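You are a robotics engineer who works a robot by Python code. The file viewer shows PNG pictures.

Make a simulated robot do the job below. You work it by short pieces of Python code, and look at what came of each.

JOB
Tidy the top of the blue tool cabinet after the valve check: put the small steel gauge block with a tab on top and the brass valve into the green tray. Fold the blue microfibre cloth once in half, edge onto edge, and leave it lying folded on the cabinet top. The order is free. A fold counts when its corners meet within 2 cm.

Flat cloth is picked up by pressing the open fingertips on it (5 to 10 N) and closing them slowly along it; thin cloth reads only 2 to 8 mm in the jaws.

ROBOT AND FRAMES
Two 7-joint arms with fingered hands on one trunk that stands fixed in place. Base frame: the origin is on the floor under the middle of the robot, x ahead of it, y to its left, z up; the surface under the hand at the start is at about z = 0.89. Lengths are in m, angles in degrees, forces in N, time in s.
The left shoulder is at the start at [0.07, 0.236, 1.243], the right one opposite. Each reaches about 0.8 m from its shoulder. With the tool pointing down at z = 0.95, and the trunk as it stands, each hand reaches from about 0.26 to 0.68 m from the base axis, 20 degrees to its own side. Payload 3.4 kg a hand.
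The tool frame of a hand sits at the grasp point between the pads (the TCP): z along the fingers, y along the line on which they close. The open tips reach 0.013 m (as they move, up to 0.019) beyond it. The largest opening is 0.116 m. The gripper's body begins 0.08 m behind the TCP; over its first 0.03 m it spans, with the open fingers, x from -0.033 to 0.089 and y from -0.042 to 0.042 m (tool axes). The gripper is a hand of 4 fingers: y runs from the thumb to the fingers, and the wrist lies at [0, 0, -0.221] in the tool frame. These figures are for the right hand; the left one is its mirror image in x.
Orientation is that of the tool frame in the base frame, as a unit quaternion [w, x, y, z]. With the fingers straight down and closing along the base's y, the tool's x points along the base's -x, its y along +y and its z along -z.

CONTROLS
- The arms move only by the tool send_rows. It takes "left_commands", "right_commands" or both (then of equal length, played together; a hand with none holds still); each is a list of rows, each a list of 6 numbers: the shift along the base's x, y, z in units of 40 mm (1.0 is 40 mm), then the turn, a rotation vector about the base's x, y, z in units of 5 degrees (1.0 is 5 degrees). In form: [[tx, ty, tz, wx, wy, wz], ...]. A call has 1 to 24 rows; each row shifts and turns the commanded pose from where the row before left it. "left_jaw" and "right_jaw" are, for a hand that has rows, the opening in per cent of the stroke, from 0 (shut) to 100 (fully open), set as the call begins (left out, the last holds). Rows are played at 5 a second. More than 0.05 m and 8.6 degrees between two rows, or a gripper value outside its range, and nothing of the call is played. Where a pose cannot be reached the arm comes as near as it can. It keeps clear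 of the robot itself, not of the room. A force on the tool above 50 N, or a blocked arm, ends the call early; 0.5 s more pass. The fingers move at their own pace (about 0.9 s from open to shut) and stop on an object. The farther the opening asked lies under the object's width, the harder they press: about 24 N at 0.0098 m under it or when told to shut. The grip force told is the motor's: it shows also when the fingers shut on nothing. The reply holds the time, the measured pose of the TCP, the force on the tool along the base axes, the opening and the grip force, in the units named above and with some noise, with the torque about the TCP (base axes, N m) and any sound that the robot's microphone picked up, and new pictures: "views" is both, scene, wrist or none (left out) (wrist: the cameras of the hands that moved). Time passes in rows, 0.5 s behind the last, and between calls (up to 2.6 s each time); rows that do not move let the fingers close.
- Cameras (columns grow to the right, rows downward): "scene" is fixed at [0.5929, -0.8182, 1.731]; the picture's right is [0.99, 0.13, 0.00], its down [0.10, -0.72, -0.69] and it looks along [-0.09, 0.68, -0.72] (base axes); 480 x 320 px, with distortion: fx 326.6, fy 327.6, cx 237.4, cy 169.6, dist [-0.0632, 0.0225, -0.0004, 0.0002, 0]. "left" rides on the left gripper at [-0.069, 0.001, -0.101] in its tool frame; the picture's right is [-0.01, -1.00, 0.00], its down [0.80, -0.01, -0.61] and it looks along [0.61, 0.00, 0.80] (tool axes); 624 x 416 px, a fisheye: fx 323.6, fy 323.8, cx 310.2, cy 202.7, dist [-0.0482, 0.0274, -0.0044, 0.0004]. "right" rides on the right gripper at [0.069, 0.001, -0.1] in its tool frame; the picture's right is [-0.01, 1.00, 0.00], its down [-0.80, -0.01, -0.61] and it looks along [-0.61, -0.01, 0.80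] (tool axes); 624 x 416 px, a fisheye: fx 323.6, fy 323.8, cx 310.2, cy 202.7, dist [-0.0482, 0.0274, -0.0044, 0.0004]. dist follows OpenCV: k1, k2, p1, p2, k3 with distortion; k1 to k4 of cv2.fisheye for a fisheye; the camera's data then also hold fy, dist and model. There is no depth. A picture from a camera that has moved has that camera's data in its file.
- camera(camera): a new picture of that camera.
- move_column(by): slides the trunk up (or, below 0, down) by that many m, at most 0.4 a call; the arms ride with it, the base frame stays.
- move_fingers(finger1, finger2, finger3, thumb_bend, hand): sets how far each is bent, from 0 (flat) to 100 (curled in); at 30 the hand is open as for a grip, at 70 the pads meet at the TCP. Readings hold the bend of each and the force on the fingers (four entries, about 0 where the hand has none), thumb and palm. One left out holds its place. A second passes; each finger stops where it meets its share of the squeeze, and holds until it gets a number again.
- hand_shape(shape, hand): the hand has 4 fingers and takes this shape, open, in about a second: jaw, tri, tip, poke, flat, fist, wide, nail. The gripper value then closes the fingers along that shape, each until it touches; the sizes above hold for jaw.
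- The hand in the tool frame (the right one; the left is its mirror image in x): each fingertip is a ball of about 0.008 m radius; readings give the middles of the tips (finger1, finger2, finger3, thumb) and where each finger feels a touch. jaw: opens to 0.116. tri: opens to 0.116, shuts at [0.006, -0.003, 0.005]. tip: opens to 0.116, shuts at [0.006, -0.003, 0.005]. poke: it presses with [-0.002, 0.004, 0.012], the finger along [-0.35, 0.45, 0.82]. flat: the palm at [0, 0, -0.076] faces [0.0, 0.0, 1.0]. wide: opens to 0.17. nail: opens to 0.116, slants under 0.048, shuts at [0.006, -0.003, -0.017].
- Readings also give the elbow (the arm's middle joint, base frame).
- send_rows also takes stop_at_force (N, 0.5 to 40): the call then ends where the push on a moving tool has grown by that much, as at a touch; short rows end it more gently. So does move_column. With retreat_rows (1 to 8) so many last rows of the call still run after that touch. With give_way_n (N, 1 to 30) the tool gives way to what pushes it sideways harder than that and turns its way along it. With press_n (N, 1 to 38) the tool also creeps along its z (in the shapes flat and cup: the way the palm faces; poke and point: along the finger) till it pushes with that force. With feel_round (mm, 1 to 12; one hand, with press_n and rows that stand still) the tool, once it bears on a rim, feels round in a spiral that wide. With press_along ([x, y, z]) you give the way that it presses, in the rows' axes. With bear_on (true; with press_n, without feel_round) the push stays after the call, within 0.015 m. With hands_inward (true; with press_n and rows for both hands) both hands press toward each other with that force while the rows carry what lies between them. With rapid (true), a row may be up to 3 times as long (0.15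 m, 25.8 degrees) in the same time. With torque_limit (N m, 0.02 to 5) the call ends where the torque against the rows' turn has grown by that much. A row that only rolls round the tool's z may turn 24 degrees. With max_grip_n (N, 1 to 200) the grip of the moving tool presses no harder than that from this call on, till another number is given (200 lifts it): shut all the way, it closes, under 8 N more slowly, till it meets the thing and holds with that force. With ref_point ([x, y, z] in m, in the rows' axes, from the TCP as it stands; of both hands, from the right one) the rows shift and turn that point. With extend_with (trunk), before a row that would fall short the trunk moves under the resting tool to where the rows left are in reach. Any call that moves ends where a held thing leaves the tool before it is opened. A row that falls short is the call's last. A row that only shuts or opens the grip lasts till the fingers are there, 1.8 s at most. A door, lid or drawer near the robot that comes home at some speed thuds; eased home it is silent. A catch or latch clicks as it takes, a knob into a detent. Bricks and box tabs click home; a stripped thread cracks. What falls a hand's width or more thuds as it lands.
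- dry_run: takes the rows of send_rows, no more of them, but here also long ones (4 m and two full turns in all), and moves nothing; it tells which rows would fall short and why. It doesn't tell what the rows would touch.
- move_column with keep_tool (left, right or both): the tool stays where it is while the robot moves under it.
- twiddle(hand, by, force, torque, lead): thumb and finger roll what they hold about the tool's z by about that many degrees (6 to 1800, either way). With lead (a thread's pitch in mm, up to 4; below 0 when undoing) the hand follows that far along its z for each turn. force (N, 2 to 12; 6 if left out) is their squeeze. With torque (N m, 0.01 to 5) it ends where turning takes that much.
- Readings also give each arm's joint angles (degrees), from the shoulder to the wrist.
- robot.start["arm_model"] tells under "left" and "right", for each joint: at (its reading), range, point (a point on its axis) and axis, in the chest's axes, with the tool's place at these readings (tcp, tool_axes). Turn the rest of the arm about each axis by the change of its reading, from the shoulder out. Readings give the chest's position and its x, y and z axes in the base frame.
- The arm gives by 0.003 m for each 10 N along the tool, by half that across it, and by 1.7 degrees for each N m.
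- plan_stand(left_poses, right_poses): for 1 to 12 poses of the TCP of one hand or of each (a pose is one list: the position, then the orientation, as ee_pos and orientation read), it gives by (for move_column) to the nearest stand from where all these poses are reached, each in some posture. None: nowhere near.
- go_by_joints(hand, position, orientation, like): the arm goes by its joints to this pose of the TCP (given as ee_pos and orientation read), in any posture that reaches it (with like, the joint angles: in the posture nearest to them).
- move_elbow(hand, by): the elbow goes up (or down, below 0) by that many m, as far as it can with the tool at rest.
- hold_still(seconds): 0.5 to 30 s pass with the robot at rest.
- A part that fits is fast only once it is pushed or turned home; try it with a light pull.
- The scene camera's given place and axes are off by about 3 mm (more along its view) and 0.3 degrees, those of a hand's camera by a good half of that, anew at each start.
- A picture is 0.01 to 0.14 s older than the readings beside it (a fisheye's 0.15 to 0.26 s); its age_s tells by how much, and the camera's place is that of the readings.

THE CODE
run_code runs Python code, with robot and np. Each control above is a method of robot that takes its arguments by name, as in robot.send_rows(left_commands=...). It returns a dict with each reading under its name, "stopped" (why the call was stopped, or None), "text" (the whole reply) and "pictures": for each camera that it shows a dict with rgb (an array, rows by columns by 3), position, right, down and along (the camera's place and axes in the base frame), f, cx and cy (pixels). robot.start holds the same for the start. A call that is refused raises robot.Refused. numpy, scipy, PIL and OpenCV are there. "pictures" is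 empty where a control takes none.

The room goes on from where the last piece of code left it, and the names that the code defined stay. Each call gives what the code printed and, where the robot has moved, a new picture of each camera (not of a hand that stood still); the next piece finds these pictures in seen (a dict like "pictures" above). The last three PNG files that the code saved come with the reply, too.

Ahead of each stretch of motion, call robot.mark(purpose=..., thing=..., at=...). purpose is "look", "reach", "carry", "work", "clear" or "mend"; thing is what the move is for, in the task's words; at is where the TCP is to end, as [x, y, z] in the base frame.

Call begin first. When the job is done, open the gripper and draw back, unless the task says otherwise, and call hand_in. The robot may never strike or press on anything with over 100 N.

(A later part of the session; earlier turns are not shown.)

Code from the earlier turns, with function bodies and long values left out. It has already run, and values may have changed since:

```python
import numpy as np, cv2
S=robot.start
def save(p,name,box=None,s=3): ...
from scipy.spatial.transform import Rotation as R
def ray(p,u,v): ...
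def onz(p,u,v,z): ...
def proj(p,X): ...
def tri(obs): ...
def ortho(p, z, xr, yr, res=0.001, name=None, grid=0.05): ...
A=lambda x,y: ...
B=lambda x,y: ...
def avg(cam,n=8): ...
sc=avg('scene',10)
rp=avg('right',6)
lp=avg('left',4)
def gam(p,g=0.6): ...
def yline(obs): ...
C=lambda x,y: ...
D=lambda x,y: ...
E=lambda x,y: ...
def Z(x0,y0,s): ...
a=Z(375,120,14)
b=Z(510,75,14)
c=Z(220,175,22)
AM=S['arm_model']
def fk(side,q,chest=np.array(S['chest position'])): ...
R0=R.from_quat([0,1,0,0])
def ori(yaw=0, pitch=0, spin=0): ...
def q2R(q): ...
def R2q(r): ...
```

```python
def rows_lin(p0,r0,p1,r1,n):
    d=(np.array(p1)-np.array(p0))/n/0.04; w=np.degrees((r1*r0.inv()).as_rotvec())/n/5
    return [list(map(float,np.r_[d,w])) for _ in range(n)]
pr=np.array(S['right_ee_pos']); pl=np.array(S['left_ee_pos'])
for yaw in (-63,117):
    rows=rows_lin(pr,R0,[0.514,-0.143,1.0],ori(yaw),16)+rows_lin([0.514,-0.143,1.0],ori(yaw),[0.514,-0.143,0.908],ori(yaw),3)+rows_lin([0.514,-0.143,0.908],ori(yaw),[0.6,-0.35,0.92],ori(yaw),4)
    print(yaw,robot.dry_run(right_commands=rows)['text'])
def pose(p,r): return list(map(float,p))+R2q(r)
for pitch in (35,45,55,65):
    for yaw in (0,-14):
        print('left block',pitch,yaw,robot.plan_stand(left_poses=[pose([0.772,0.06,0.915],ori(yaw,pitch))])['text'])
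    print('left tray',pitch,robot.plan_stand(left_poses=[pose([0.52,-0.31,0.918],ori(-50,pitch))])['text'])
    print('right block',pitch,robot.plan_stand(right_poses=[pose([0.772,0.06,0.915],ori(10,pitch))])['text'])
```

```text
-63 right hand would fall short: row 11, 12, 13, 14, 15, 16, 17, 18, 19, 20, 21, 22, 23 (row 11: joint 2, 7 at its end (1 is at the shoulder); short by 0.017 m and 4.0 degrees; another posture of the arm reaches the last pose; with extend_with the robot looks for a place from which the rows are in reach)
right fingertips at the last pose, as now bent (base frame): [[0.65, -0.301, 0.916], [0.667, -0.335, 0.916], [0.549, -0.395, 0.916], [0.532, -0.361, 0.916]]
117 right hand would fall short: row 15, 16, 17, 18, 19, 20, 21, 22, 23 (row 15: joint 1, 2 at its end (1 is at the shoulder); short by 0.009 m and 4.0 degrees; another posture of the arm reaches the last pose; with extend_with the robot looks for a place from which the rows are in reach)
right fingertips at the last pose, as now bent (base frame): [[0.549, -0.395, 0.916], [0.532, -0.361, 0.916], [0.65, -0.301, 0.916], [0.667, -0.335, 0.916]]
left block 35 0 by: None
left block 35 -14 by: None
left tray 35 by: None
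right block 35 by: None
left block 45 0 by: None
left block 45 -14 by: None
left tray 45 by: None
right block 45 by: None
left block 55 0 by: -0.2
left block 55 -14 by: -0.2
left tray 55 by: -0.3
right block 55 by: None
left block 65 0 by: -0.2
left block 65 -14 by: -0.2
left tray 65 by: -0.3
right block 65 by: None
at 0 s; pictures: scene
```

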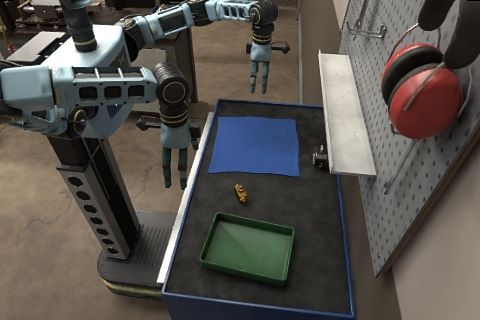

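```python
from scipy.optimize import least_squares
CH=np.array(S['chest position'])
def ik(side,p,r,q0,dz=0,wq=0.002,margin=4):
    lo=np.array(AM[side]['range'])[:,0]+margin; hi=np.array(AM[side]['range'])[:,1]-margin
    ch=CH+[0.003,0,dz-0.003]; q0=np.array(q0,float); Rt=r.as_matrix()
    def f(q):
        t,Rm,_=fk(side,q,ch)
        return np.r_[(t-p)*100,R.from_matrix(Rm@Rt.T).as_rotvec()*20,wq*(q-q0)]
    s=least_squares(f,np.clip(q0,lo+.1,hi-.1),bounds=(lo,hi))
    t,Rm,pts=fk(side,s.x,ch)
    return s.x.round(1),round(float(np.linalg.norm(t-p)),4),round(float(np.degrees(R.from_matrix(Rm@Rt.T).magnitude())),1),pts[3].round(3)
qr=S['right_joint angles']; ql=S['left_joint angles']
mir=[101.7,33.7,85.5,77.3,82.9,102.7,45]
rng=np.random.default_rng(0)
def allik(side,p,r,dz=0,n=14):
    out=[]
    rg=np.array(AM[side]['range'])
    for i in range(n):
        s=ik(side,np.array(p),r,rng.uniform(rg[:,0],rg[:,1]),dz,wq=0.0005)
        if s[1]<0.002 and s[2]<1: out.append(s)
    return sorted(out,key=lambda s:s[0][0])
for dz in (0,-0.1):
  for yaw in (-63,117):
    print('dz',dz,'yaw',yaw)
    print('  near',ik('right',np.array([0.514,-0.143,0.908]),ori(yaw),qr,dz))
    for s in allik('right',[0.514,-0.143,0.908],ori(yaw),dz): print('  ',s)
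```

```text
dz 0 yaw -63
  near (array([-62. , 143. ,  30.9,  96.8, -44.1,  36.8, 168. ]), 0.0506, 21.1, array([ 0.285, -0.389,  1.327]))
   (array([  37.9,   13.2,  -31.8,   85. ,   30.7, -111. ,    4.7]), 0.0, 0.0, array([ 0.258, -0.284,  1.044]))
   (array([  40.5,   16.9,  -36.9,   85. ,   36.7, -108.8,    8.3]), 0.0, 0.0, array([ 0.263, -0.299,  1.054]))
   (array([  47.2,   23.8,  -48.7,   85. , -131.3,  103. , -165.2]), 0.0, 0.0, array([ 0.276, -0.327,  1.08 ]))
   (array([ 57.8,  30. , -64.8,  85. ,  61.9, -94.5,  20.7]), 0.0, 0.0, array([ 0.291, -0.351,  1.119]))
   (array([  68.8,   32.9,  -80.4,   85. , -107.4,   86.3, -155.9]), 0.0, 0.0, array([ 0.303, -0.361,  1.158]))
   (array([  90. ,   31.3, -110. ,   85. ,  -88.2,   70.1, -153.6]), 0.0, 0.0, array([ 0.321, -0.355,  1.232]))
dz 0 yaw 117
  near (array([-62. , 143. ,  38.5, 105.8, -75.8,  42.3,  27.5]), 0.0507, 11.1, array([ 0.286, -0.387,  1.329]))
   (array([  38.6,   14.4,  -33.3,   85. , -147.4,  110.3,    5.8]), 0.0, 0.0, array([ 0.26 , -0.289,  1.047]))
   (array([  44. ,   20.8,  -43.1,   85. ,   43.4, -105.7, -168. ]), 0.0, 0.0, array([ 0.27 , -0.315,  1.067]))
   (array([  44. ,   20.8,  -43.1,   85. ,   43.4, -105.7, -168. ]), 0.0, 0.0, array([ 0.27 , -0.315,  1.067]))
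   (array([ 102.1,   25.4, -127.9,   84.9,  -74.1,   59.2,   24.5]), 0.0, 0.0, array([ 0.328, -0.333,  1.278]))
   (array([ 110.9,   16.9, -143. ,   84.9,  -58.2,   49.4,   19.2]), 0.0, 0.0, array([ 0.33 , -0.299,  1.315]))
dz -0.1 yaw -63
  near (array([-58.7, 143. ,  40.8,  90.3, -44.2,  55.9, 168. ]), 0.0342, 21.0, array([ 0.281, -0.386,  1.242]))
   (array([  60.8,   27.1,  -51.9,   89.4,   62. , -111. ,   21.2]), 0.0, 0.0, array([ 0.303, -0.341,  1.033]))
   (array([ 86.9,  35.4, -88. ,  89.4,  87.5, -90.2,  26.9]), 0.0, 0.0, array([ 0.312, -0.371,  1.13 ]))
   (array([ 93.9,  35.2, -97.3,  89.4,  93.2, -85. ,  26.9]), 0.0, 0.0, array([ 0.313, -0.37 ,  1.154]))
   (array([ 103.3,   33.3, -109.9,   89.4,  -78.5,   77.8, -154.1]), 0.0, 0.0, array([ 0.312, -0.364,  1.188]))
dz -0.1 yaw 117
  near (array([-62. , 143. ,  53.3,  99.8, -70.7,  62.9,  25.1]), 0.0209, 6.0, array([ 0.286, -0.383,  1.235]))
   (array([ 87.4,  35.4, -88.6,  89.3, -92.2,  89.8,  26.9]), 0.0, 0.0, array([ 0.312, -0.371,  1.131]))
   (array([ 104.1,   33. , -111. ,   89.3,  -77.8,   77.2,   25.8]), 0.0, 0.0, array([ 0.312, -0.363,  1.191]))
   (array([ 125.3,   18.4, -143. ,   89.3,  -48.9,   57.6,   15.2]), 0.0, 0.0, array([ 0.302, -0.306,  1.276]))
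   (array([ 125.3,   18.4, -143. ,   89.3,  -48.9,   57.6,   15.2]), 0.0, 0.0, array([ 0.302, -0.306,  1.276]))
at 0 s; pictures: none, as the robot has not moved
```

```python
like=[90,33,-105,90,-88,75,40]
for tgt,yaw in (([0.49,-0.17,1.04],95),([0.514,-0.143,0.908],117),([0.514,-0.143,0.98],117),([0.60,-0.35,0.91],117),([0.60,-0.35,0.91],90),([0.60,-0.35,0.98],90)):
    print(tgt,yaw,ik('right',np.array(tgt),ori(yaw),like))
s=ik('right',np.array([0.49,-0.17,1.04]),ori(95),like)
for t in np.linspace(0,1,9):
    p,Rm,pts=fk('right',np.array(qr)*(1-t)+s[0]*t); print(round(t,2),p.round(3),Rm[:,2].round(2),pts[3].round(2))
for dz in (-0.12,-0.16,-0.2,-0.25):
    for pitch in (45,50,55):
        print(dz,pitch,ik('left',np.array([0.772,0.06,0.918]),ori(-3,pitch),[70,5,-80,30,-80,50,-20],dz),ik('left',np.array([0.52,-0.31,0.921]),ori(-50,pitch),[70,-10,-80,30,-80,50,-20],dz))
```

```text
[0.49, -0.17, 1.04] 95 (array([ 101.2,   42.4, -100.6,   97.9,  -82.2,   85.9,   49.4]), 0.0, 0.0, array([ 0.291, -0.4  ,  1.279]))
[0.514, -0.143, 0.908] 117 (array([  87.6,   31.9, -106.6,   84.9,  -90.5,   72. ,   26.4]), 0.0, 0.0, array([ 0.319, -0.358,  1.223]))
[0.514, -0.143, 0.98] 117 (array([  94.4,   34.3, -102.9,   88.8,  -86.1,   79.7,   26.8]), 0.0, 0.0, array([ 0.314, -0.367,  1.254]))
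[0.6, -0.35, 0.91] 117 (array([  83.4,   36.8, -102. ,   48. ,  -83.1,   74.6,  -16.1]), 0.0, 0.0, array([ 0.306, -0.378,  1.209]))
[0.6, -0.35, 0.91] 90 (array([  83.6,   36.7, -102.6,   48. ,  -82.7,   74.4,   10.9]), 0.0, 0.0, array([ 0.307, -0.377,  1.209]))
[0.6, -0.35, 0.98] 90 (array([  91.4,   40. , -102. ,   53.7,  -82.5,   81.7,   13.1]), 0.0, 0.0, array([ 0.301, -0.39 ,  1.241]))
0.0 [ 0.382 -0.277  1.168] [ 0.  0. -1.] [ 0.12 -0.42  1.44]
0.12 [ 0.388 -0.339  1.172] [ 0.09  0.12 -0.99] [ 0.08 -0.46  1.4 ]
0.25 [ 0.391 -0.371  1.151] [ 0.14  0.26 -0.96] [ 0.06 -0.49  1.35]
0.38 [ 0.402 -0.368  1.116] [ 0.15  0.38 -0.91] [ 0.07 -0.51  1.29]
0.5 [ 0.42  -0.334  1.083] [ 0.1   0.47 -0.88] [ 0.1  -0.51  1.24]
0.62 [ 0.439 -0.281  1.059] [ 0.02  0.49 -0.87] [ 0.15 -0.5   1.22]
0.75 [ 0.455 -0.226  1.046] [-0.05  0.42 -0.9 ] [ 0.2  -0.47  1.22]
0.88 [ 0.468 -0.184  1.04 ] [-0.07  0.26 -0.96] [ 0.25 -0.44  1.24]
1.0 [ 0.487 -0.17   1.043] [ 0.  0. -1.] [ 0.29 -0.4   1.28]
-0.12 45 (array([  89. ,   -0.4, -102.8,   32.6, -109.1,   45.2,  -46.6]), 0.0, 0.0, array([0.346, 0.206, 1.11 ])) (array([  81.7,  -19. ,  -90. ,   57.9, -123.6,   46.4,  -52.9]), 0.0128, 2.8, array([0.32 , 0.12 , 1.086]))
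-0.12 50 (array([  89.3,    4.2, -104.9,   42.4, -119.2,   42.3,  -34.5]), 0.0, 0.0, array([0.348, 0.228, 1.111])) (array([  79.8,  -19. ,  -90. ,   58.6, -130.3,   44.2,  -48.9]), 0.006, 1.2, array([0.318, 0.12 , 1.077]))
-0.12 55 (array([  88.2,    7.2, -104.6,   48.8, -131.4,   41.1,  -24.1]), 0.0, 0.0, array([0.347, 0.243, 1.106])) (array([  82.1,  -19. ,  -95.7,   59.7, -134.2,   39.3,  -39.8]), 0.0, 0.0, array([0.319, 0.12 , 1.085]))
-0.16 45 (array([  92.8,    0.7, -101. ,   34.6, -107.5,   49. ,  -48.2]), 0.0, 0.0, array([0.347, 0.211, 1.09 ])) (array([  88.3,  -19. ,  -90. ,   58.5, -117. ,   48.1,  -53.2]), 0.012, 2.7, array([0.322, 0.12 , 1.074]))
-0.16 50 (array([  93.1,    5.4, -103. ,   44.6, -116.6,   45.9,  -37.1]), 0.0, 0.0, array([0.348, 0.233, 1.09 ])) (array([  86.5,  -19. ,  -90. ,   59.5, -123.6,   46. ,  -49.1]), 0.005, 1.1, array([0.322, 0.12 , 1.066]))
-0.16 55 (array([  92.2,    8.5, -103.2,   51.2, -127.5,   44.1,  -27.3]), 0.0, 0.0, array([0.348, 0.249, 1.086])) (array([  92.4,  -19. ,  -99.6,   61.6, -124. ,   38.4,  -37.5]), 0.0, 0.0, array([0.322, 0.12 , 1.087]))
-0.2 45 (array([  96.4,    0.3,  -99.1,   33.6, -105.3,   52.5,  -51.1]), 0.0, 0.0, array([0.345, 0.209, 1.067])) (array([  94.8,  -19. ,  -90. ,   58.3, -110.1,   49.3,  -54.1]), 0.012, 2.8, array([0.321, 0.12 , 1.063]))
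-0.2 50 (array([  96.7,    5.6, -101.2,   44.6, -113.5,   49.1,  -40.5]), 0.0, 0.0, array([0.347, 0.234, 1.068])) (array([  93.2,  -19. ,  -90. ,   59.6, -116.4,   47.2,  -50. ]), 0.0049, 1.1, array([0.322, 0.12 , 1.056]))
-0.2 55 (array([  96.1,    9. , -101.9,   51.9, -123.3,   46.9,  -31.1]), 0.0, 0.0, array([0.347, 0.251, 1.065])) (array([  96.8,  -18.5,  -96.7,   62.1, -118.5,   40.9,  -40.9]), 0.0, 0.0, array([0.322, 0.122, 1.068]))
-0.25 45 (array([ 100.5,   -2.5,  -96.7,   27.6, -101.6,   56.5,  -57. ]), 0.0, 0.0, array([0.341, 0.195, 1.038])) (array([ 102.7,  -19. ,  -90. ,   57.1, -101.2,   50.3,  -56.2]), 0.0133, 3.2, array([0.316, 0.12 , 1.046]))
-0.25 50 (array([ 100.9,    4.4,  -98.9,   41.8, -109.2,   52.9,  -45.7]), 0.0, 0.0, array([0.344, 0.228, 1.039])) (array([ 101.4,  -19. ,  -90. ,   58.4, -107. ,   48.1,  -52.2]), 0.006, 1.4, array([0.317, 0.12 , 1.041]))
-0.25 55 (array([ 100.6,    8.4, -100.1,   50.4, -117.8,   50. ,  -36.4]), 0.0, 0.0, array([0.344, 0.248, 1.037])) (array([ 101.8,  -18.6,  -92.5,   60.7, -111.9,   44.3,  -46. ]), 0.0, 0.0, array([0.318, 0.121, 1.041]))
at 0 s; pictures: none, as the robot has not moved
```

```python
robot.mark(purpose='reach',thing='brass valve',at=[0.514,-0.143,0.908])
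r=robot.go_by_joints(hand='right',position=[0.495,-0.165,1.03],orientation=R2q(ori(95)),like=[100,41,-101,96,-83,85,49])
print(r['text'])
rp2=avg('right',4)
save(gam(rp2,0.75),'a.png',None,2)
```

```text
clock: 3.9
left_ee_pos: [0.5415, 0.1768, 1.1422]
left_orientation: [-0.001, 0.0, 1.0, 0.0]
left_contact_force: [-0.2, 0.2, 0.3]
left_torque: [-0.02, -0.03, 0.01]
left_finger_gap: 0.116
left_finger_force: 0.0
left_shape: jaw
left_bend: [30.0, 30.0, 30.0, 30.0]
left_finger forces: [0.0, 0.1, 0.0, 0.0, 0.1, 0.0]
left_fingertips: [[-0.0192, 0.0656, 0.0048], [0.0192, 0.0667, 0.0052], [0.0187, -0.0657, 0.0046], [-0.0184, -0.0655, 0.0048]]
left_joint angles: [102.1, 33.7, -85.8, 77.3, -82.5, 102.7, -45.3]
left_elbow: [0.3065, 0.363, 1.2956]
right_ee_pos: [0.4956, -0.165, 1.0297]
right_orientation: [0.0, 0.739, -0.674, 0.0]
right_contact_force: [-0.2, -0.7, 0.3]
right_torque: [0.03, -0.02, -0.05]
right_finger_gap: 0.116
right_finger_force: 0.0
right_shape: jaw
right_bend: [30.0, 30.0, 30.0, 30.0]
right_finger forces: [0.0, 0.1, 0.0, 0.0, 0.0, 0.0]
right_fingertips: [[0.0193, 0.0655, 0.0047], [-0.0188, 0.0659, 0.0047], [-0.0192, -0.0658, 0.0051], [0.0186, -0.0655, 0.0045]]
right_joint angles: [99.5, 41.2, -100.1, 96.6, -83.4, 85.4, 49.4]
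right_elbow: [0.2918, -0.3976, 1.2742]
trunk travel left (down, up): [-0.75, 0.19]
chest position: [0.0045, -0.0003, 1.2418]
chest axes: [[1.0, 0.0, -0.0033], [0.0, 1.0, 0.0], [0.0033, 0.0, 1.0]]
at 4 s; pictures: scene, right, a.png
```

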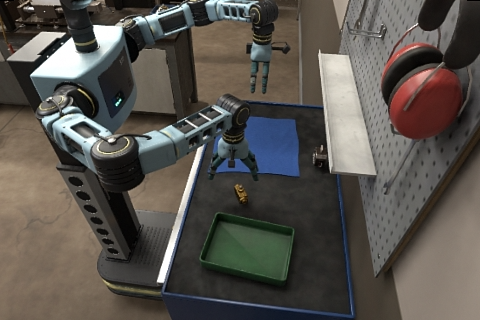

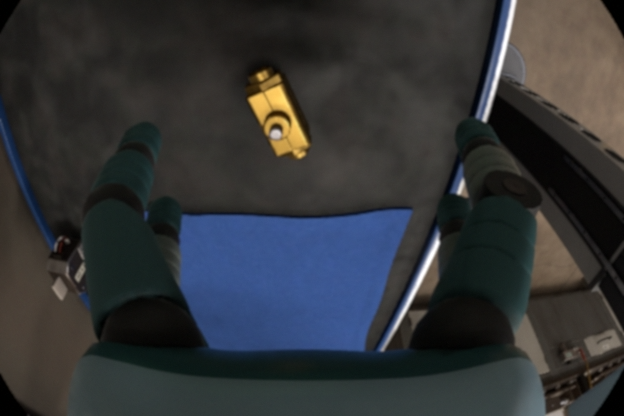

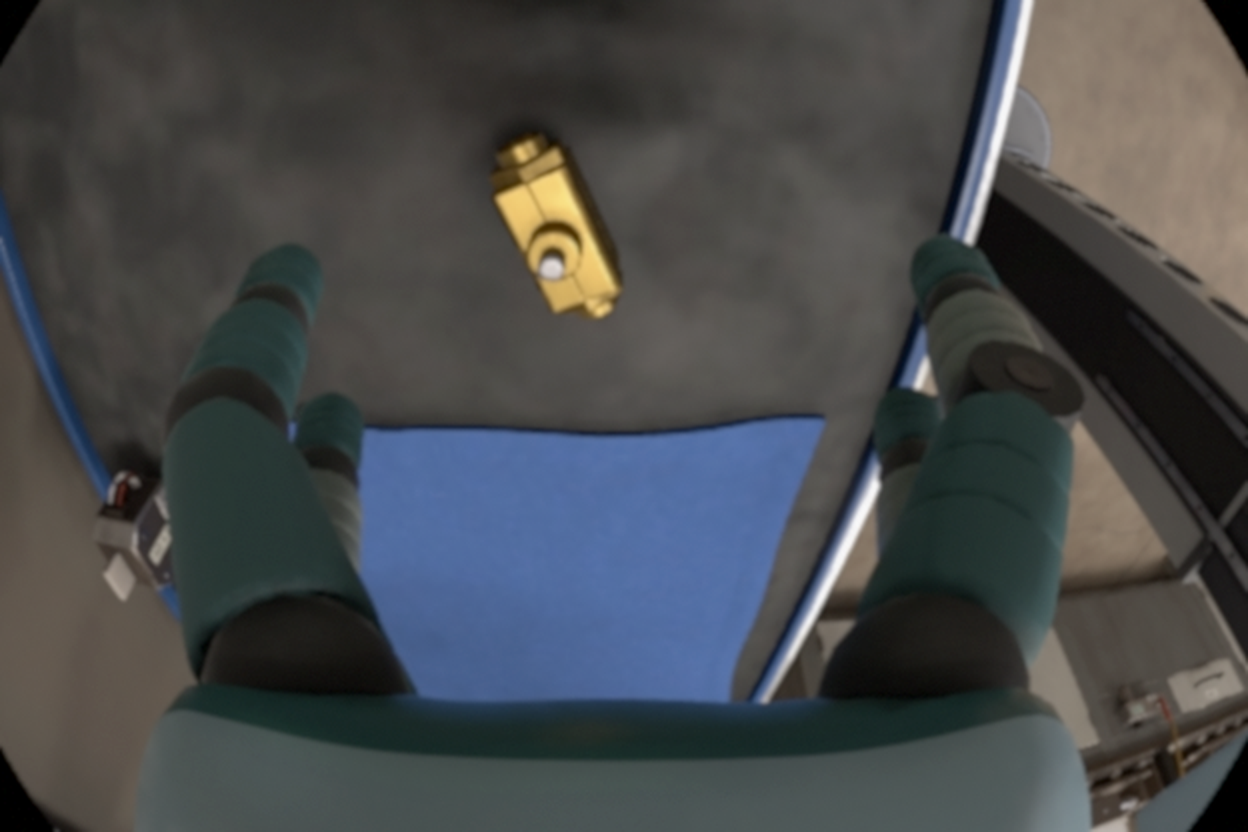

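```python
print('stem',tri([(rp,*a(638,685)),(lp,*b(752,598)),(rp2,*B(552,266))]))
for pt in ((494,196),(566,164),(621,290),(556,315)): print(onz(rp2,*B(*pt),0.919).round(4))
print('cloth corner',onz(rp2,*B(825,417),0.892))
save(gam(rp2,0.6),'a.png',(35,225,105,310),12)
ortho(rp2,0.892,(0.3,0.85),(-0.25,0.3),0.0005,'b.png')
```

```text
stem (array([ 0.5149, -0.1437,  0.9393]), [0.0007, 0.0003, 0.0006])
[ 0.5381 -0.1599  0.919 ]
[ 0.5138 -0.1727  0.919 ]
[ 0.4915 -0.126   0.919 ]
[ 0.5149 -0.1137  0.919 ]
cloth corner [ 0.38581529 -0.05371367  0.892     ]
at 4 s; pictures: a.png, b.png
```

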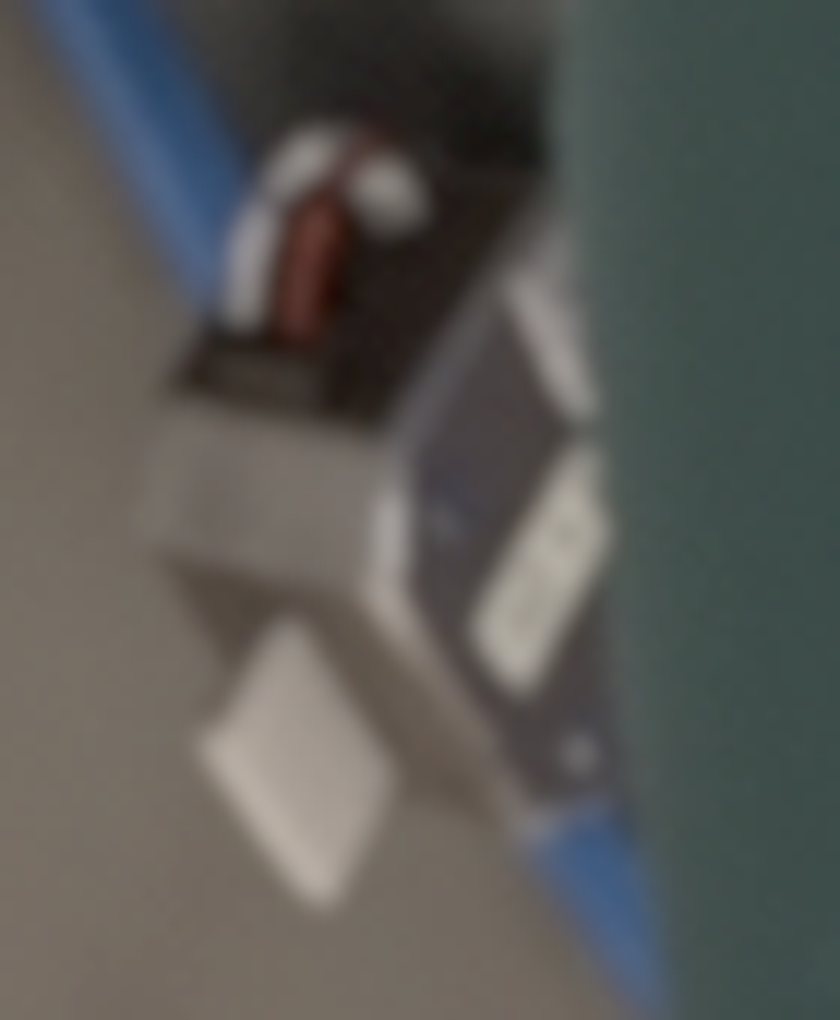

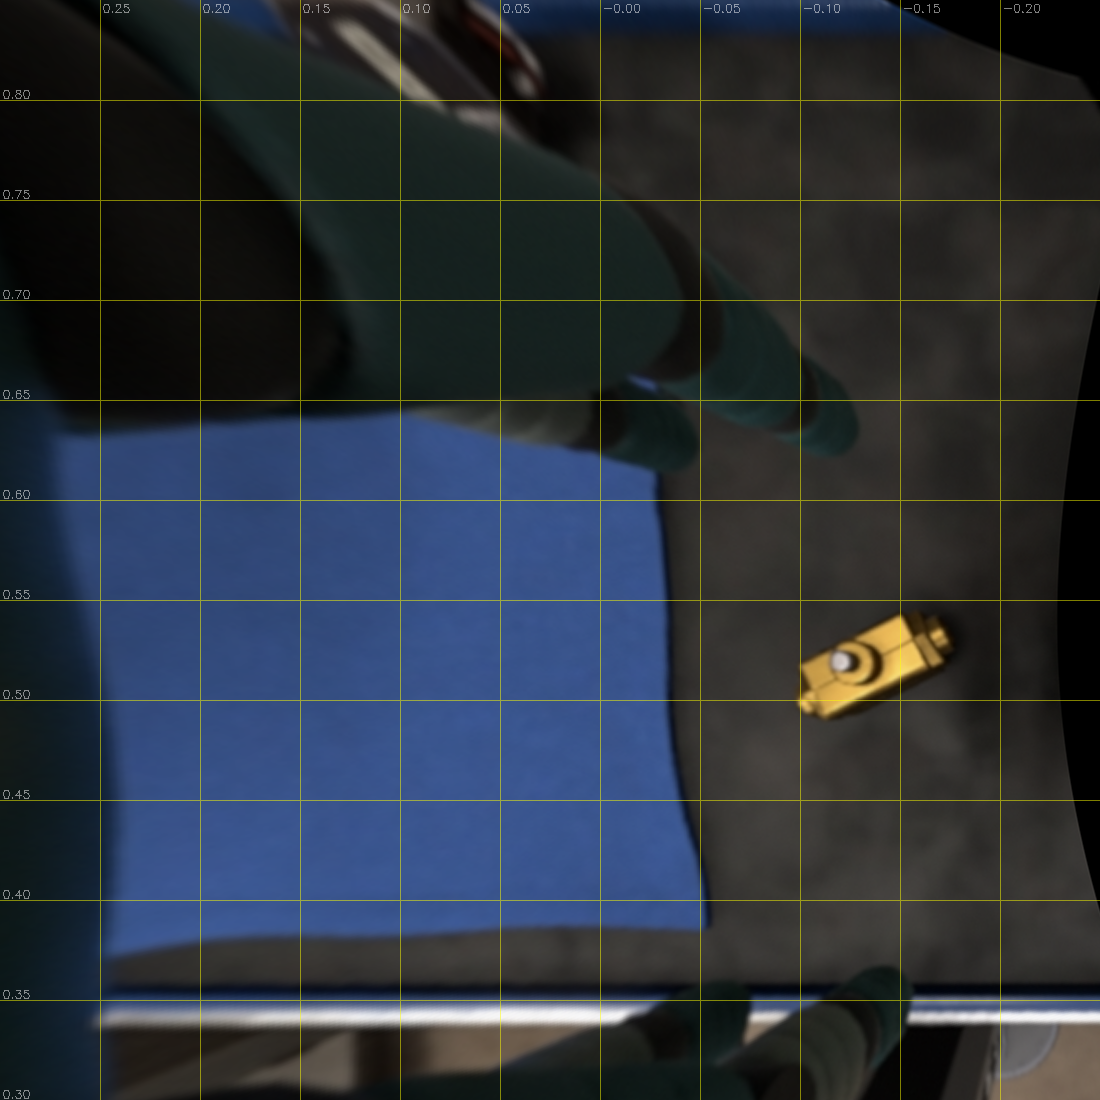

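```python
from scipy.spatial.transform import Slerp
from scipy.interpolate import PchipInterpolator
last=r
def cur(side): return np.array(last[side+'_ee_pos']),q2R(last[side+'_orientation'])
def path(side,wps,n,ease=True,start=None):
    # wps: list of (fraction,pos,rot); smooth through them
    p0,r0=start if start is not None else cur(side)
    ts=[0]+[w[0] for w in wps]; P=np.array([p0]+[w[1] for w in wps]); Rs=R.concatenate([r0]+[w[2] for w in wps])
    s=np.linspace(0,1,n+1)
    if ease: s=0.45*s+0.55*(3*s**2-2*s**3)
    s=np.clip(s,0,1)
    pp=PchipInterpolator(ts,P)(s); rr=Slerp(ts,Rs)(s)
    rows=[list(map(float,np.r_[(pp[i+1]-pp[i])/0.04,np.degrees((rr[i+1]*rr[i].inv()).as_rotvec())/5])) for i in range(n)]
    A_=np.array(rows); m=(np.linalg.norm(A_[:,:3],axis=1).max()*0.04,np.linalg.norm(A_[:,3:],axis=1).max()*5)
    assert m[0]<0.05 and m[1]<8.6,m
    return rows
Z0=[0.]*6
def brief(r,sides=('left','right')):
    print('t',r['clock'],'stopped',r['stopped'])
    for s in sides:
        print(s,'pos',r[s+'_ee_pos'],'q',r[s+'_orientation'],'F',r[s+'_contact_force'],'gap',r[s+'_finger_gap'],'grip',r[s+'_finger_force'],'ff',r[s+'_finger forces'],'\n   j',r[s+'_joint angles'],'el',r[s+'_elbow'],'\n   tips',r[s+'_fingertips'])
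    extra=[l for l in r['text'].split('\n') if not l.startswith(('left_','right_','clock','chest axes','trunk'))]
    print(extra)
def send(**k):
    global last
    last=robot.send_rows(**k)
    brief(last,[s for s in('left','right') if s+'_commands' in k]); return last
V=np.array([0.5146,-0.1432,0.913])
rows=path('right',[(0.55,V+[0,0,0.05],ori(117)),(1,V,ori(117))],8)
print(robot.dry_run(right_commands=rows)['text'])
send(right_commands=rows,right_jaw=52)
rp3=avg('right',4)
save(gam(rp3,0.7),'a.png',None,2)
```

```text
every row is in reach
right fingertips at the last pose, as now bent (base frame): [[0.464, -0.19, 0.908], [0.447, -0.156, 0.908], [0.564, -0.097, 0.908], [0.581, -0.13, 0.908]]
t 5.9 stopped None
right pos [0.514, -0.1425, 0.9123] q [0.001, 0.851, -0.525, 0.0] F [-0.6, 0.7, 0.1] gap 0.0594 grip 0.1 ff [0.0, 0.0, 0.0, 0.0, 0.1, 0.0] 
   j [86.8, 32.5, -104.3, 85.6, -91.8, 73.9, 27.0] el [0.3136, -0.3604, 1.2212] 
   tips [[0.0193, 0.0379, 0.004], [-0.0192, 0.0376, 0.0046], [-0.0184, -0.0377, 0.0038], [0.0186, -0.0379, 0.0048]]
["right joints allow a turn about the tool's z of: [140.0, -190.0]", 'chest position: [0.0047, -0.0002, 1.2418]']
at 6 s; pictures: scene, right, a.png
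```

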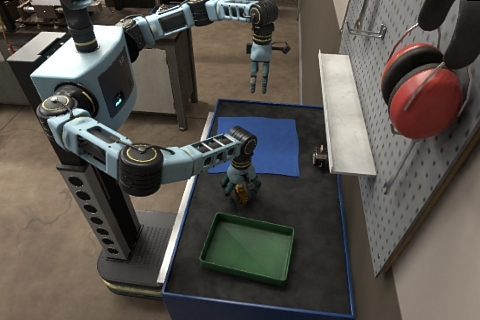

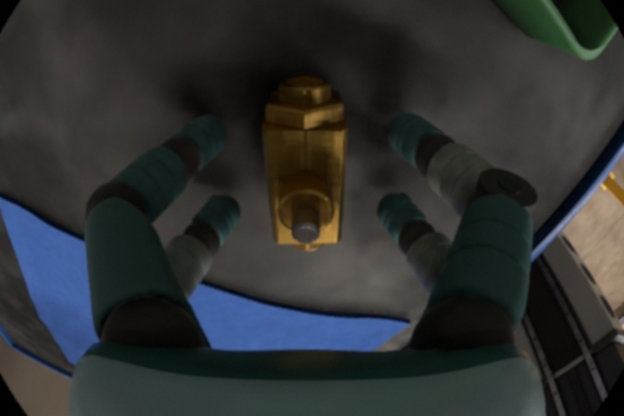

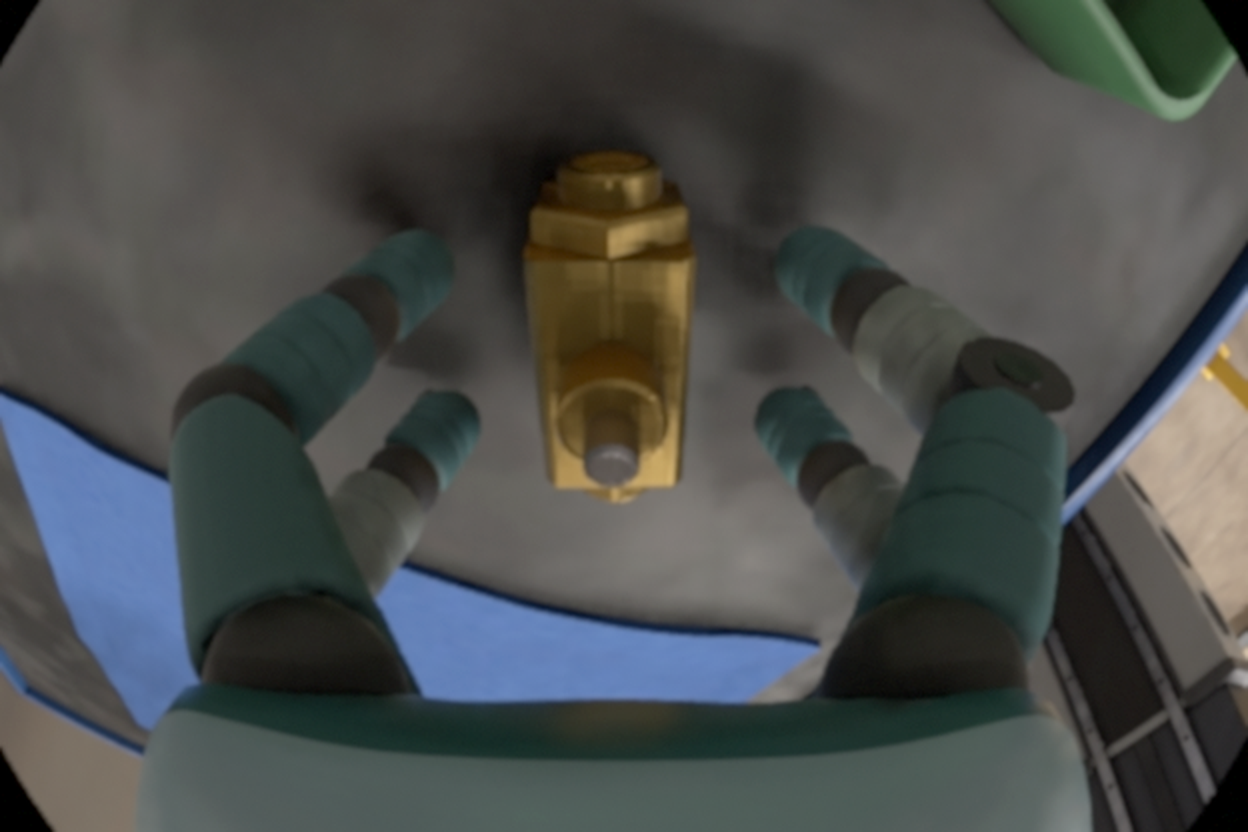

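```python
send(right_commands=[Z0],right_jaw=0)
assert 0.02<last['right_finger_gap']<0.035
T=np.array([0.603,-0.366,0.913])
robot.mark(purpose='carry',thing='brass valve',at=[0.603,-0.366,0.916])
p0,_=cur('right')
rows=path('right',[(0.22,p0+[0.003,-0.008,0.05],ori(117)),(0.5,[0.558,-0.25,0.985],ori(110)),(0.8,T+[-0.003,0.008,0.05],ori(100)),(1,T+[0,0,0.014],ori(100))],16)
print(robot.dry_run(right_commands=rows)['text'])
send(right_commands=rows+[Z0])
```

```text
t 8.2 stopped None
right pos [0.5143, -0.1425, 0.9132] q [0.001, 0.851, -0.525, 0.0] F [0.5, -0.5, -0.5] gap 0.0234 grip 23.8 ff [23.1, 22.2, 22.0, 0.0, 23.8, 0.1] 
   j [86.8, 32.5, -104.3, 85.6, -91.7, 73.8, 27.0] el [0.3136, -0.3604, 1.2212] 
   tips [[0.0194, 0.0192, 0.0043], [-0.0201, 0.0177, 0.005], [-0.0193, -0.0188, 0.0052], [0.0192, -0.0188, 0.0043]]
["right joints allow a turn about the tool's z of: [140.0, -190.0]", 'chest position: [0.005, -0.0003, 1.2418]']
every row is in reach
right fingertips at the last pose, as now bent (base frame): [[0.588, -0.389, 0.922], [0.582, -0.351, 0.922], [0.618, -0.345, 0.922], [0.625, -0.382, 0.923]]
t 10.0 stopped stopped in row 7 (right hand): the held thing left the tool; the commanded pose is now the measured one
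right pos [0.5231, -0.164, 0.971] q [0.0, 0.845, -0.534, 0.0] F [-1.5, -0.2, 0.0] gap 0.0026 grip 0.1 ff [0.0, 0.0, 0.0, 0.1, 0.1, 0.1] 
   j [91.4, 36.6, -101.3, 87.2, -88.5, 79.6, 25.1] el [0.3051, -0.3781, 1.2446] 
   tips [[0.0187, 0.0077, 0.004], [-0.0187, 0.0086, 0.0041], [-0.0182, -0.0095, 0.0039], [0.0184, -0.0103, 0.0052]]
["right joints allow a turn about the tool's z of: [160.0, -190.0]", 'chest position: [0.0042, 0.0006, 1.2482]', 'stopped in row 7 (right hand): the held thing left the tool; the commanded pose is now the measured one']
at 10 s; pictures: scene, right
```

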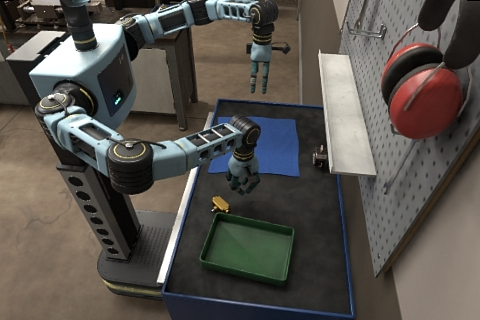

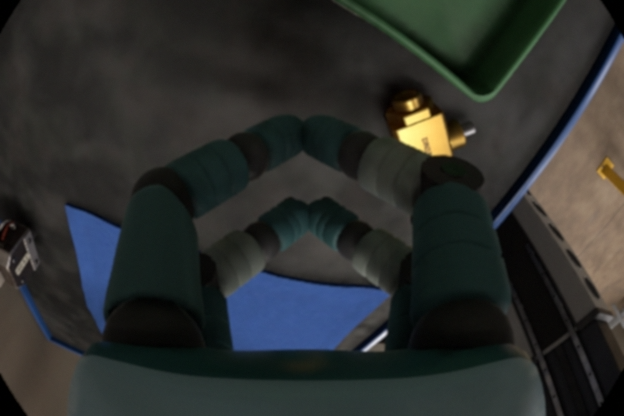

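```python
sc2=avg('scene',8); rp4=avg('right',4); lp2=avg('left',4)
save(gam(sc2,0.7),'a.png',(195,180,245,230),18)
save(gam(rp4,0.7),'b.png',(360,60,500,190),7)
save(gam(lp2,0.7),'c.png',(500,100,624,220),8)
```

```text
at 10 s; pictures: a.png, b.png, c.png
```

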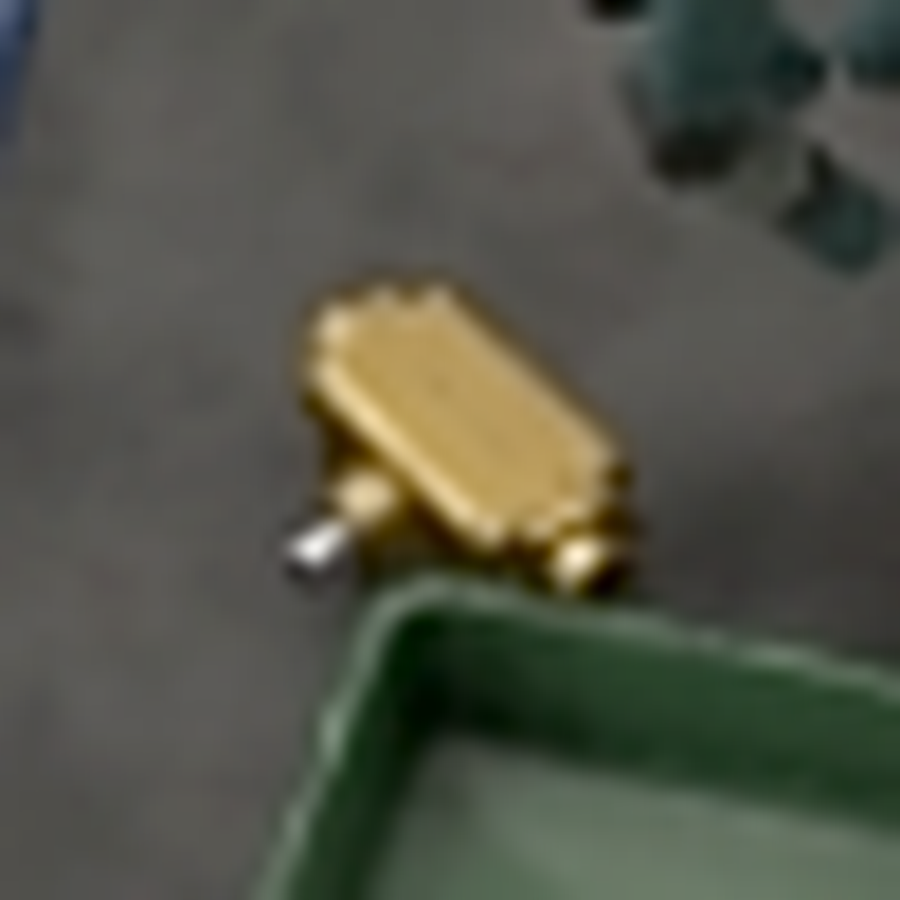

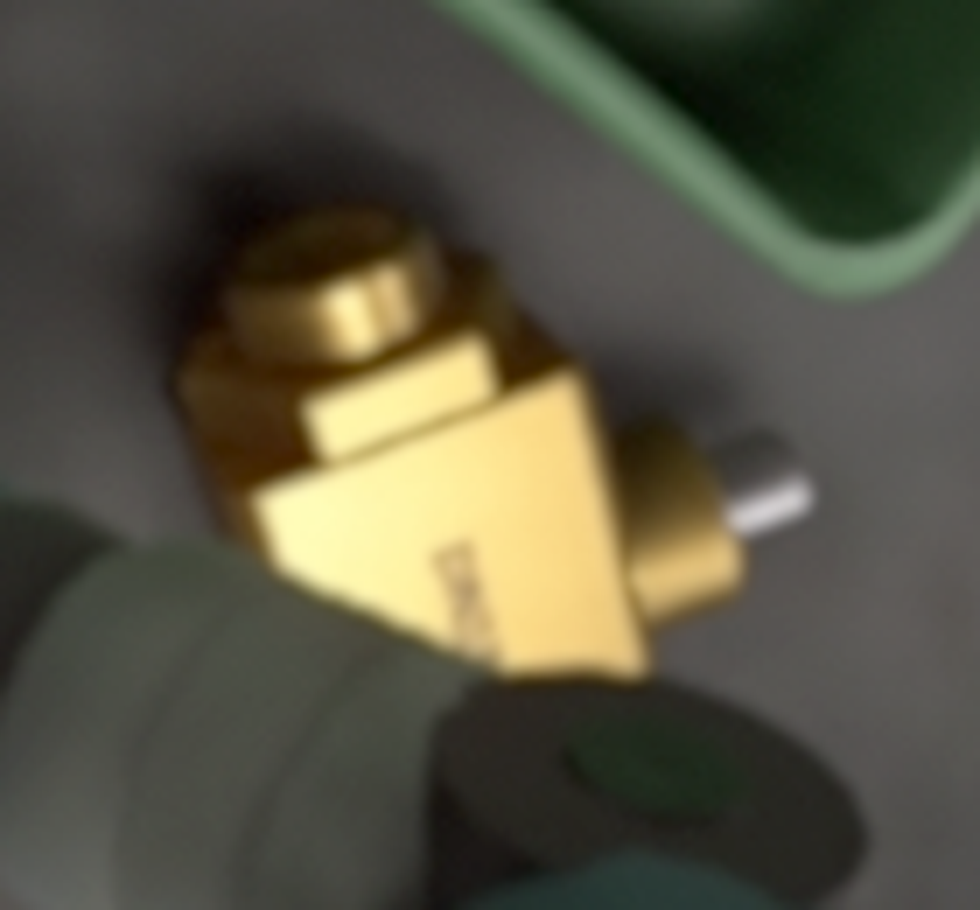

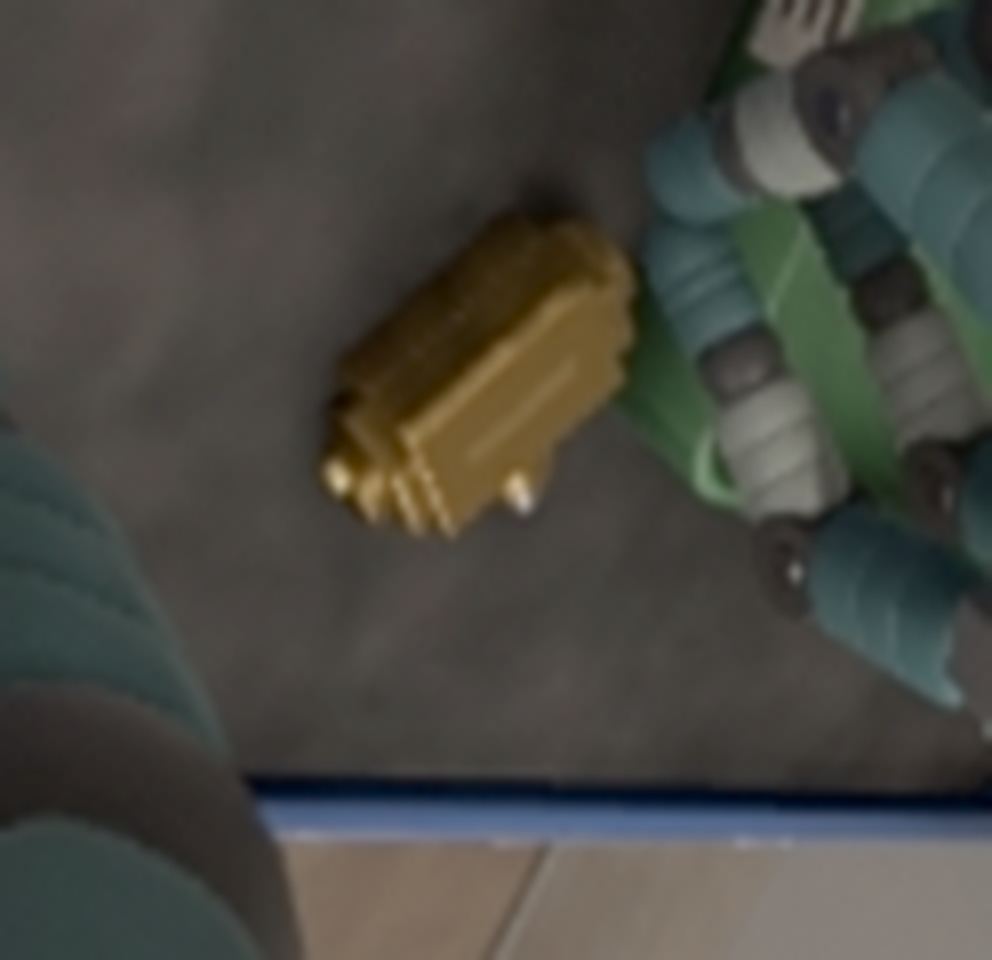

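```python
a4=Z(360,60,7);b4=Z(500,100,8);c4=Z(195,180,18)
print('stem tip',tri([(rp4,*a4(800,468)),(sc2,*c4(305,555))]))
print('c1',tri([(rp4,*a4(578,368)),(sc2,*c4(485,550)),(lp2,*b4(628,378))]))
print('c2',tri([(rp4,*a4(253,495)),(sc2,*c4(625,465)),(lp2,*b4(565,285))]))
print('c3',tri([(sc2,*c4(440,285)),(lp2,*b4(402,435))]))
print('c4',tri([(sc2,*c4(308,375)),(lp2,*b4(452,540))]))
for z in (0.916,0.918):
  print([onz(lp2,*b4(*p),z).round(4) for p in ((628,378),(565,285),(402,435),(452,540))])
  print([onz(rp4,*a4(*p),z).round(4) for p in ((578,368),(253,495),(648,670))])
print('tray corner',onz(rp4,*a4(850,270),0.93))
ortho(rp4,0.917,(0.38,0.56),(-0.29,-0.11),0.0002,'a.png',0.02)
ortho(lp2,0.917,(0.38,0.56),(-0.29,-0.11),0.0002,'b.png',0.02)
```

```text
stem tip (array([ 0.4242, -0.2065,  0.8881]), [0.0033, 0.0033])
c1 (array([ 0.4657, -0.2153,  0.917 ]), [0.0104, 0.0088, 0.0061])
c2 (array([ 0.4832, -0.192 ,  0.9148]), [0.0093, 0.0081, 0.0033])
c3 (array([ 0.4469, -0.1674,  0.9142]), [0.0025, 0.0025])
c4 (array([ 0.4272, -0.1913,  0.9151]), [0.0021, 0.0021])
[array([ 0.4685, -0.2232,  0.916 ]), array([ 0.4846, -0.1949,  0.916 ]), array([ 0.4505, -0.1652,  0.916 ]), array([ 0.4301, -0.1899,  0.916 ])]
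[array([ 0.4636, -0.2047,  0.916 ]), array([ 0.4812, -0.1828,  0.916 ]), array([ 0.4417, -0.1859,  0.916 ])]
[array([ 0.4693, -0.2208,  0.918 ]), array([ 0.4854, -0.1926,  0.918 ]), array([ 0.4514, -0.1631,  0.918 ]), array([ 0.4312, -0.1877,  0.918 ])]
[array([ 0.4647, -0.205 ,  0.918 ]), array([ 0.4821, -0.1834,  0.918 ]), array([ 0.4431, -0.1864,  0.918 ])]
tray corner [ 0.45703803 -0.22418781  0.93      ]
at 10 s; pictures: a.png, b.png
```

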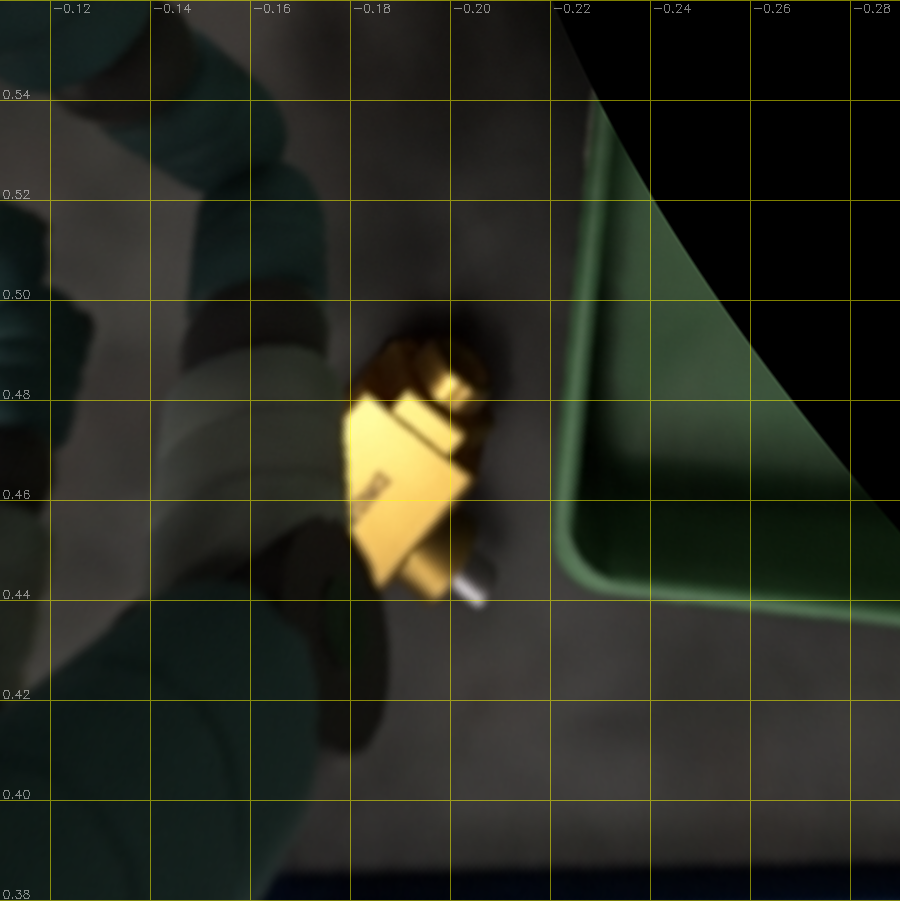

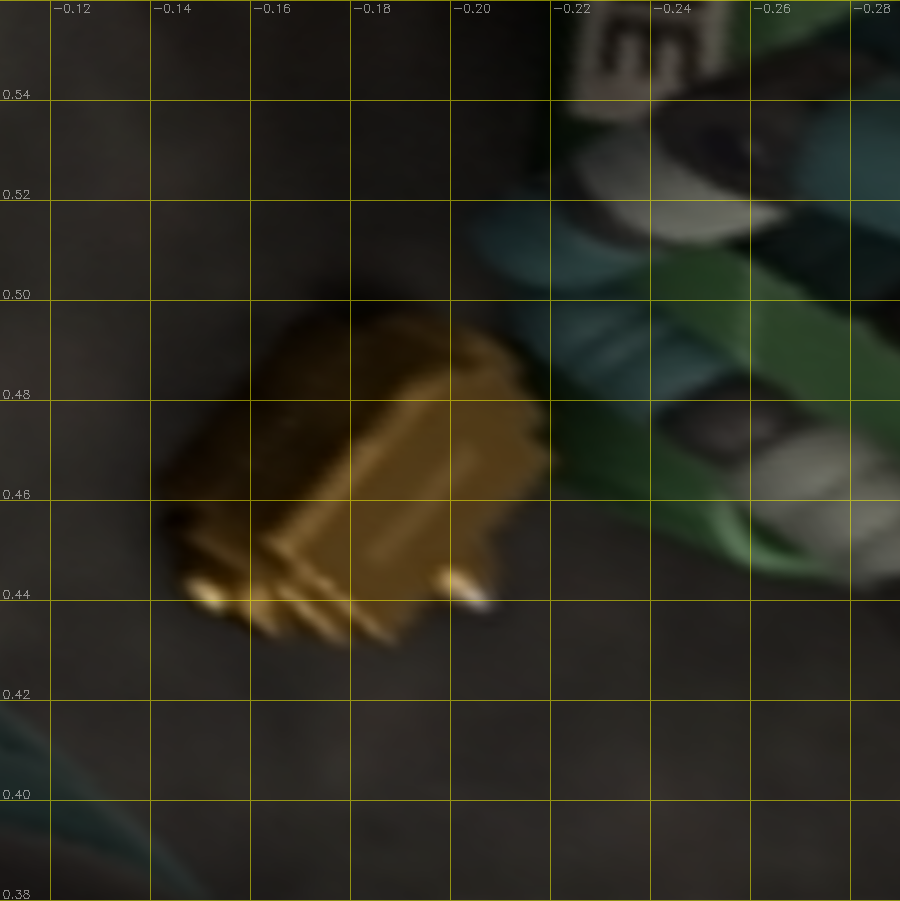

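```python
r=robot.camera(camera='right'); print(r['text'])
for p in (rp2,rp3,rp4,r['pictures']['right']): print({k:v for k,v in p.items() if k in('position','right','down','along','age_s')})
ortho(rp4,0.892,(0.3,0.75),(-0.35,0.1),0.0005,'a.png')
ortho(rp3,0.93,(0.38,0.56),(-0.29,-0.11),0.0002,'b.png',0.02)
ortho(sc2,0.93,(0.38,0.72),(-0.46,-0.11),0.0004,'c.png',0.02)
```

```text
taken
{'position': array([ 0.5004, -0.2335,  1.13  ]), 'right': array([-9.967e-01, -8.110e-02,  3.000e-04]), 'down': array([-0.0643,  0.7923,  0.6068]), 'along': array([-0.0495,  0.6047, -0.7949]), 'age_s': 0.225}
{'position': array([ 0.5446, -0.2034,  1.0132]), 'right': array([-8.976e-01, -4.408e-01, -1.000e-04]), 'down': array([-0.3515,  0.7155,  0.6038]), 'along': array([-0.266 ,  0.542 , -0.7972]), 'age_s': 0.222}
{'position': array([ 0.5517, -0.2263,  1.0705]), 'right': array([-9.076e-01, -4.199e-01,  6.000e-04]), 'down': array([-0.3338,  0.7224,  0.6057]), 'along': array([-0.2548,  0.5494, -0.7958]), 'age_s': 0.22}
{'position': array([ 0.5517, -0.2263,  1.0705]), 'right': array([-9.076e-01, -4.199e-01,  6.000e-04]), 'down': array([-0.3338,  0.7224,  0.6057]), 'along': array([-0.2548,  0.5494, -0.7958]), 'age_s': 0.22}
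at 10 s; pictures: a.png, b.png, c.png
```

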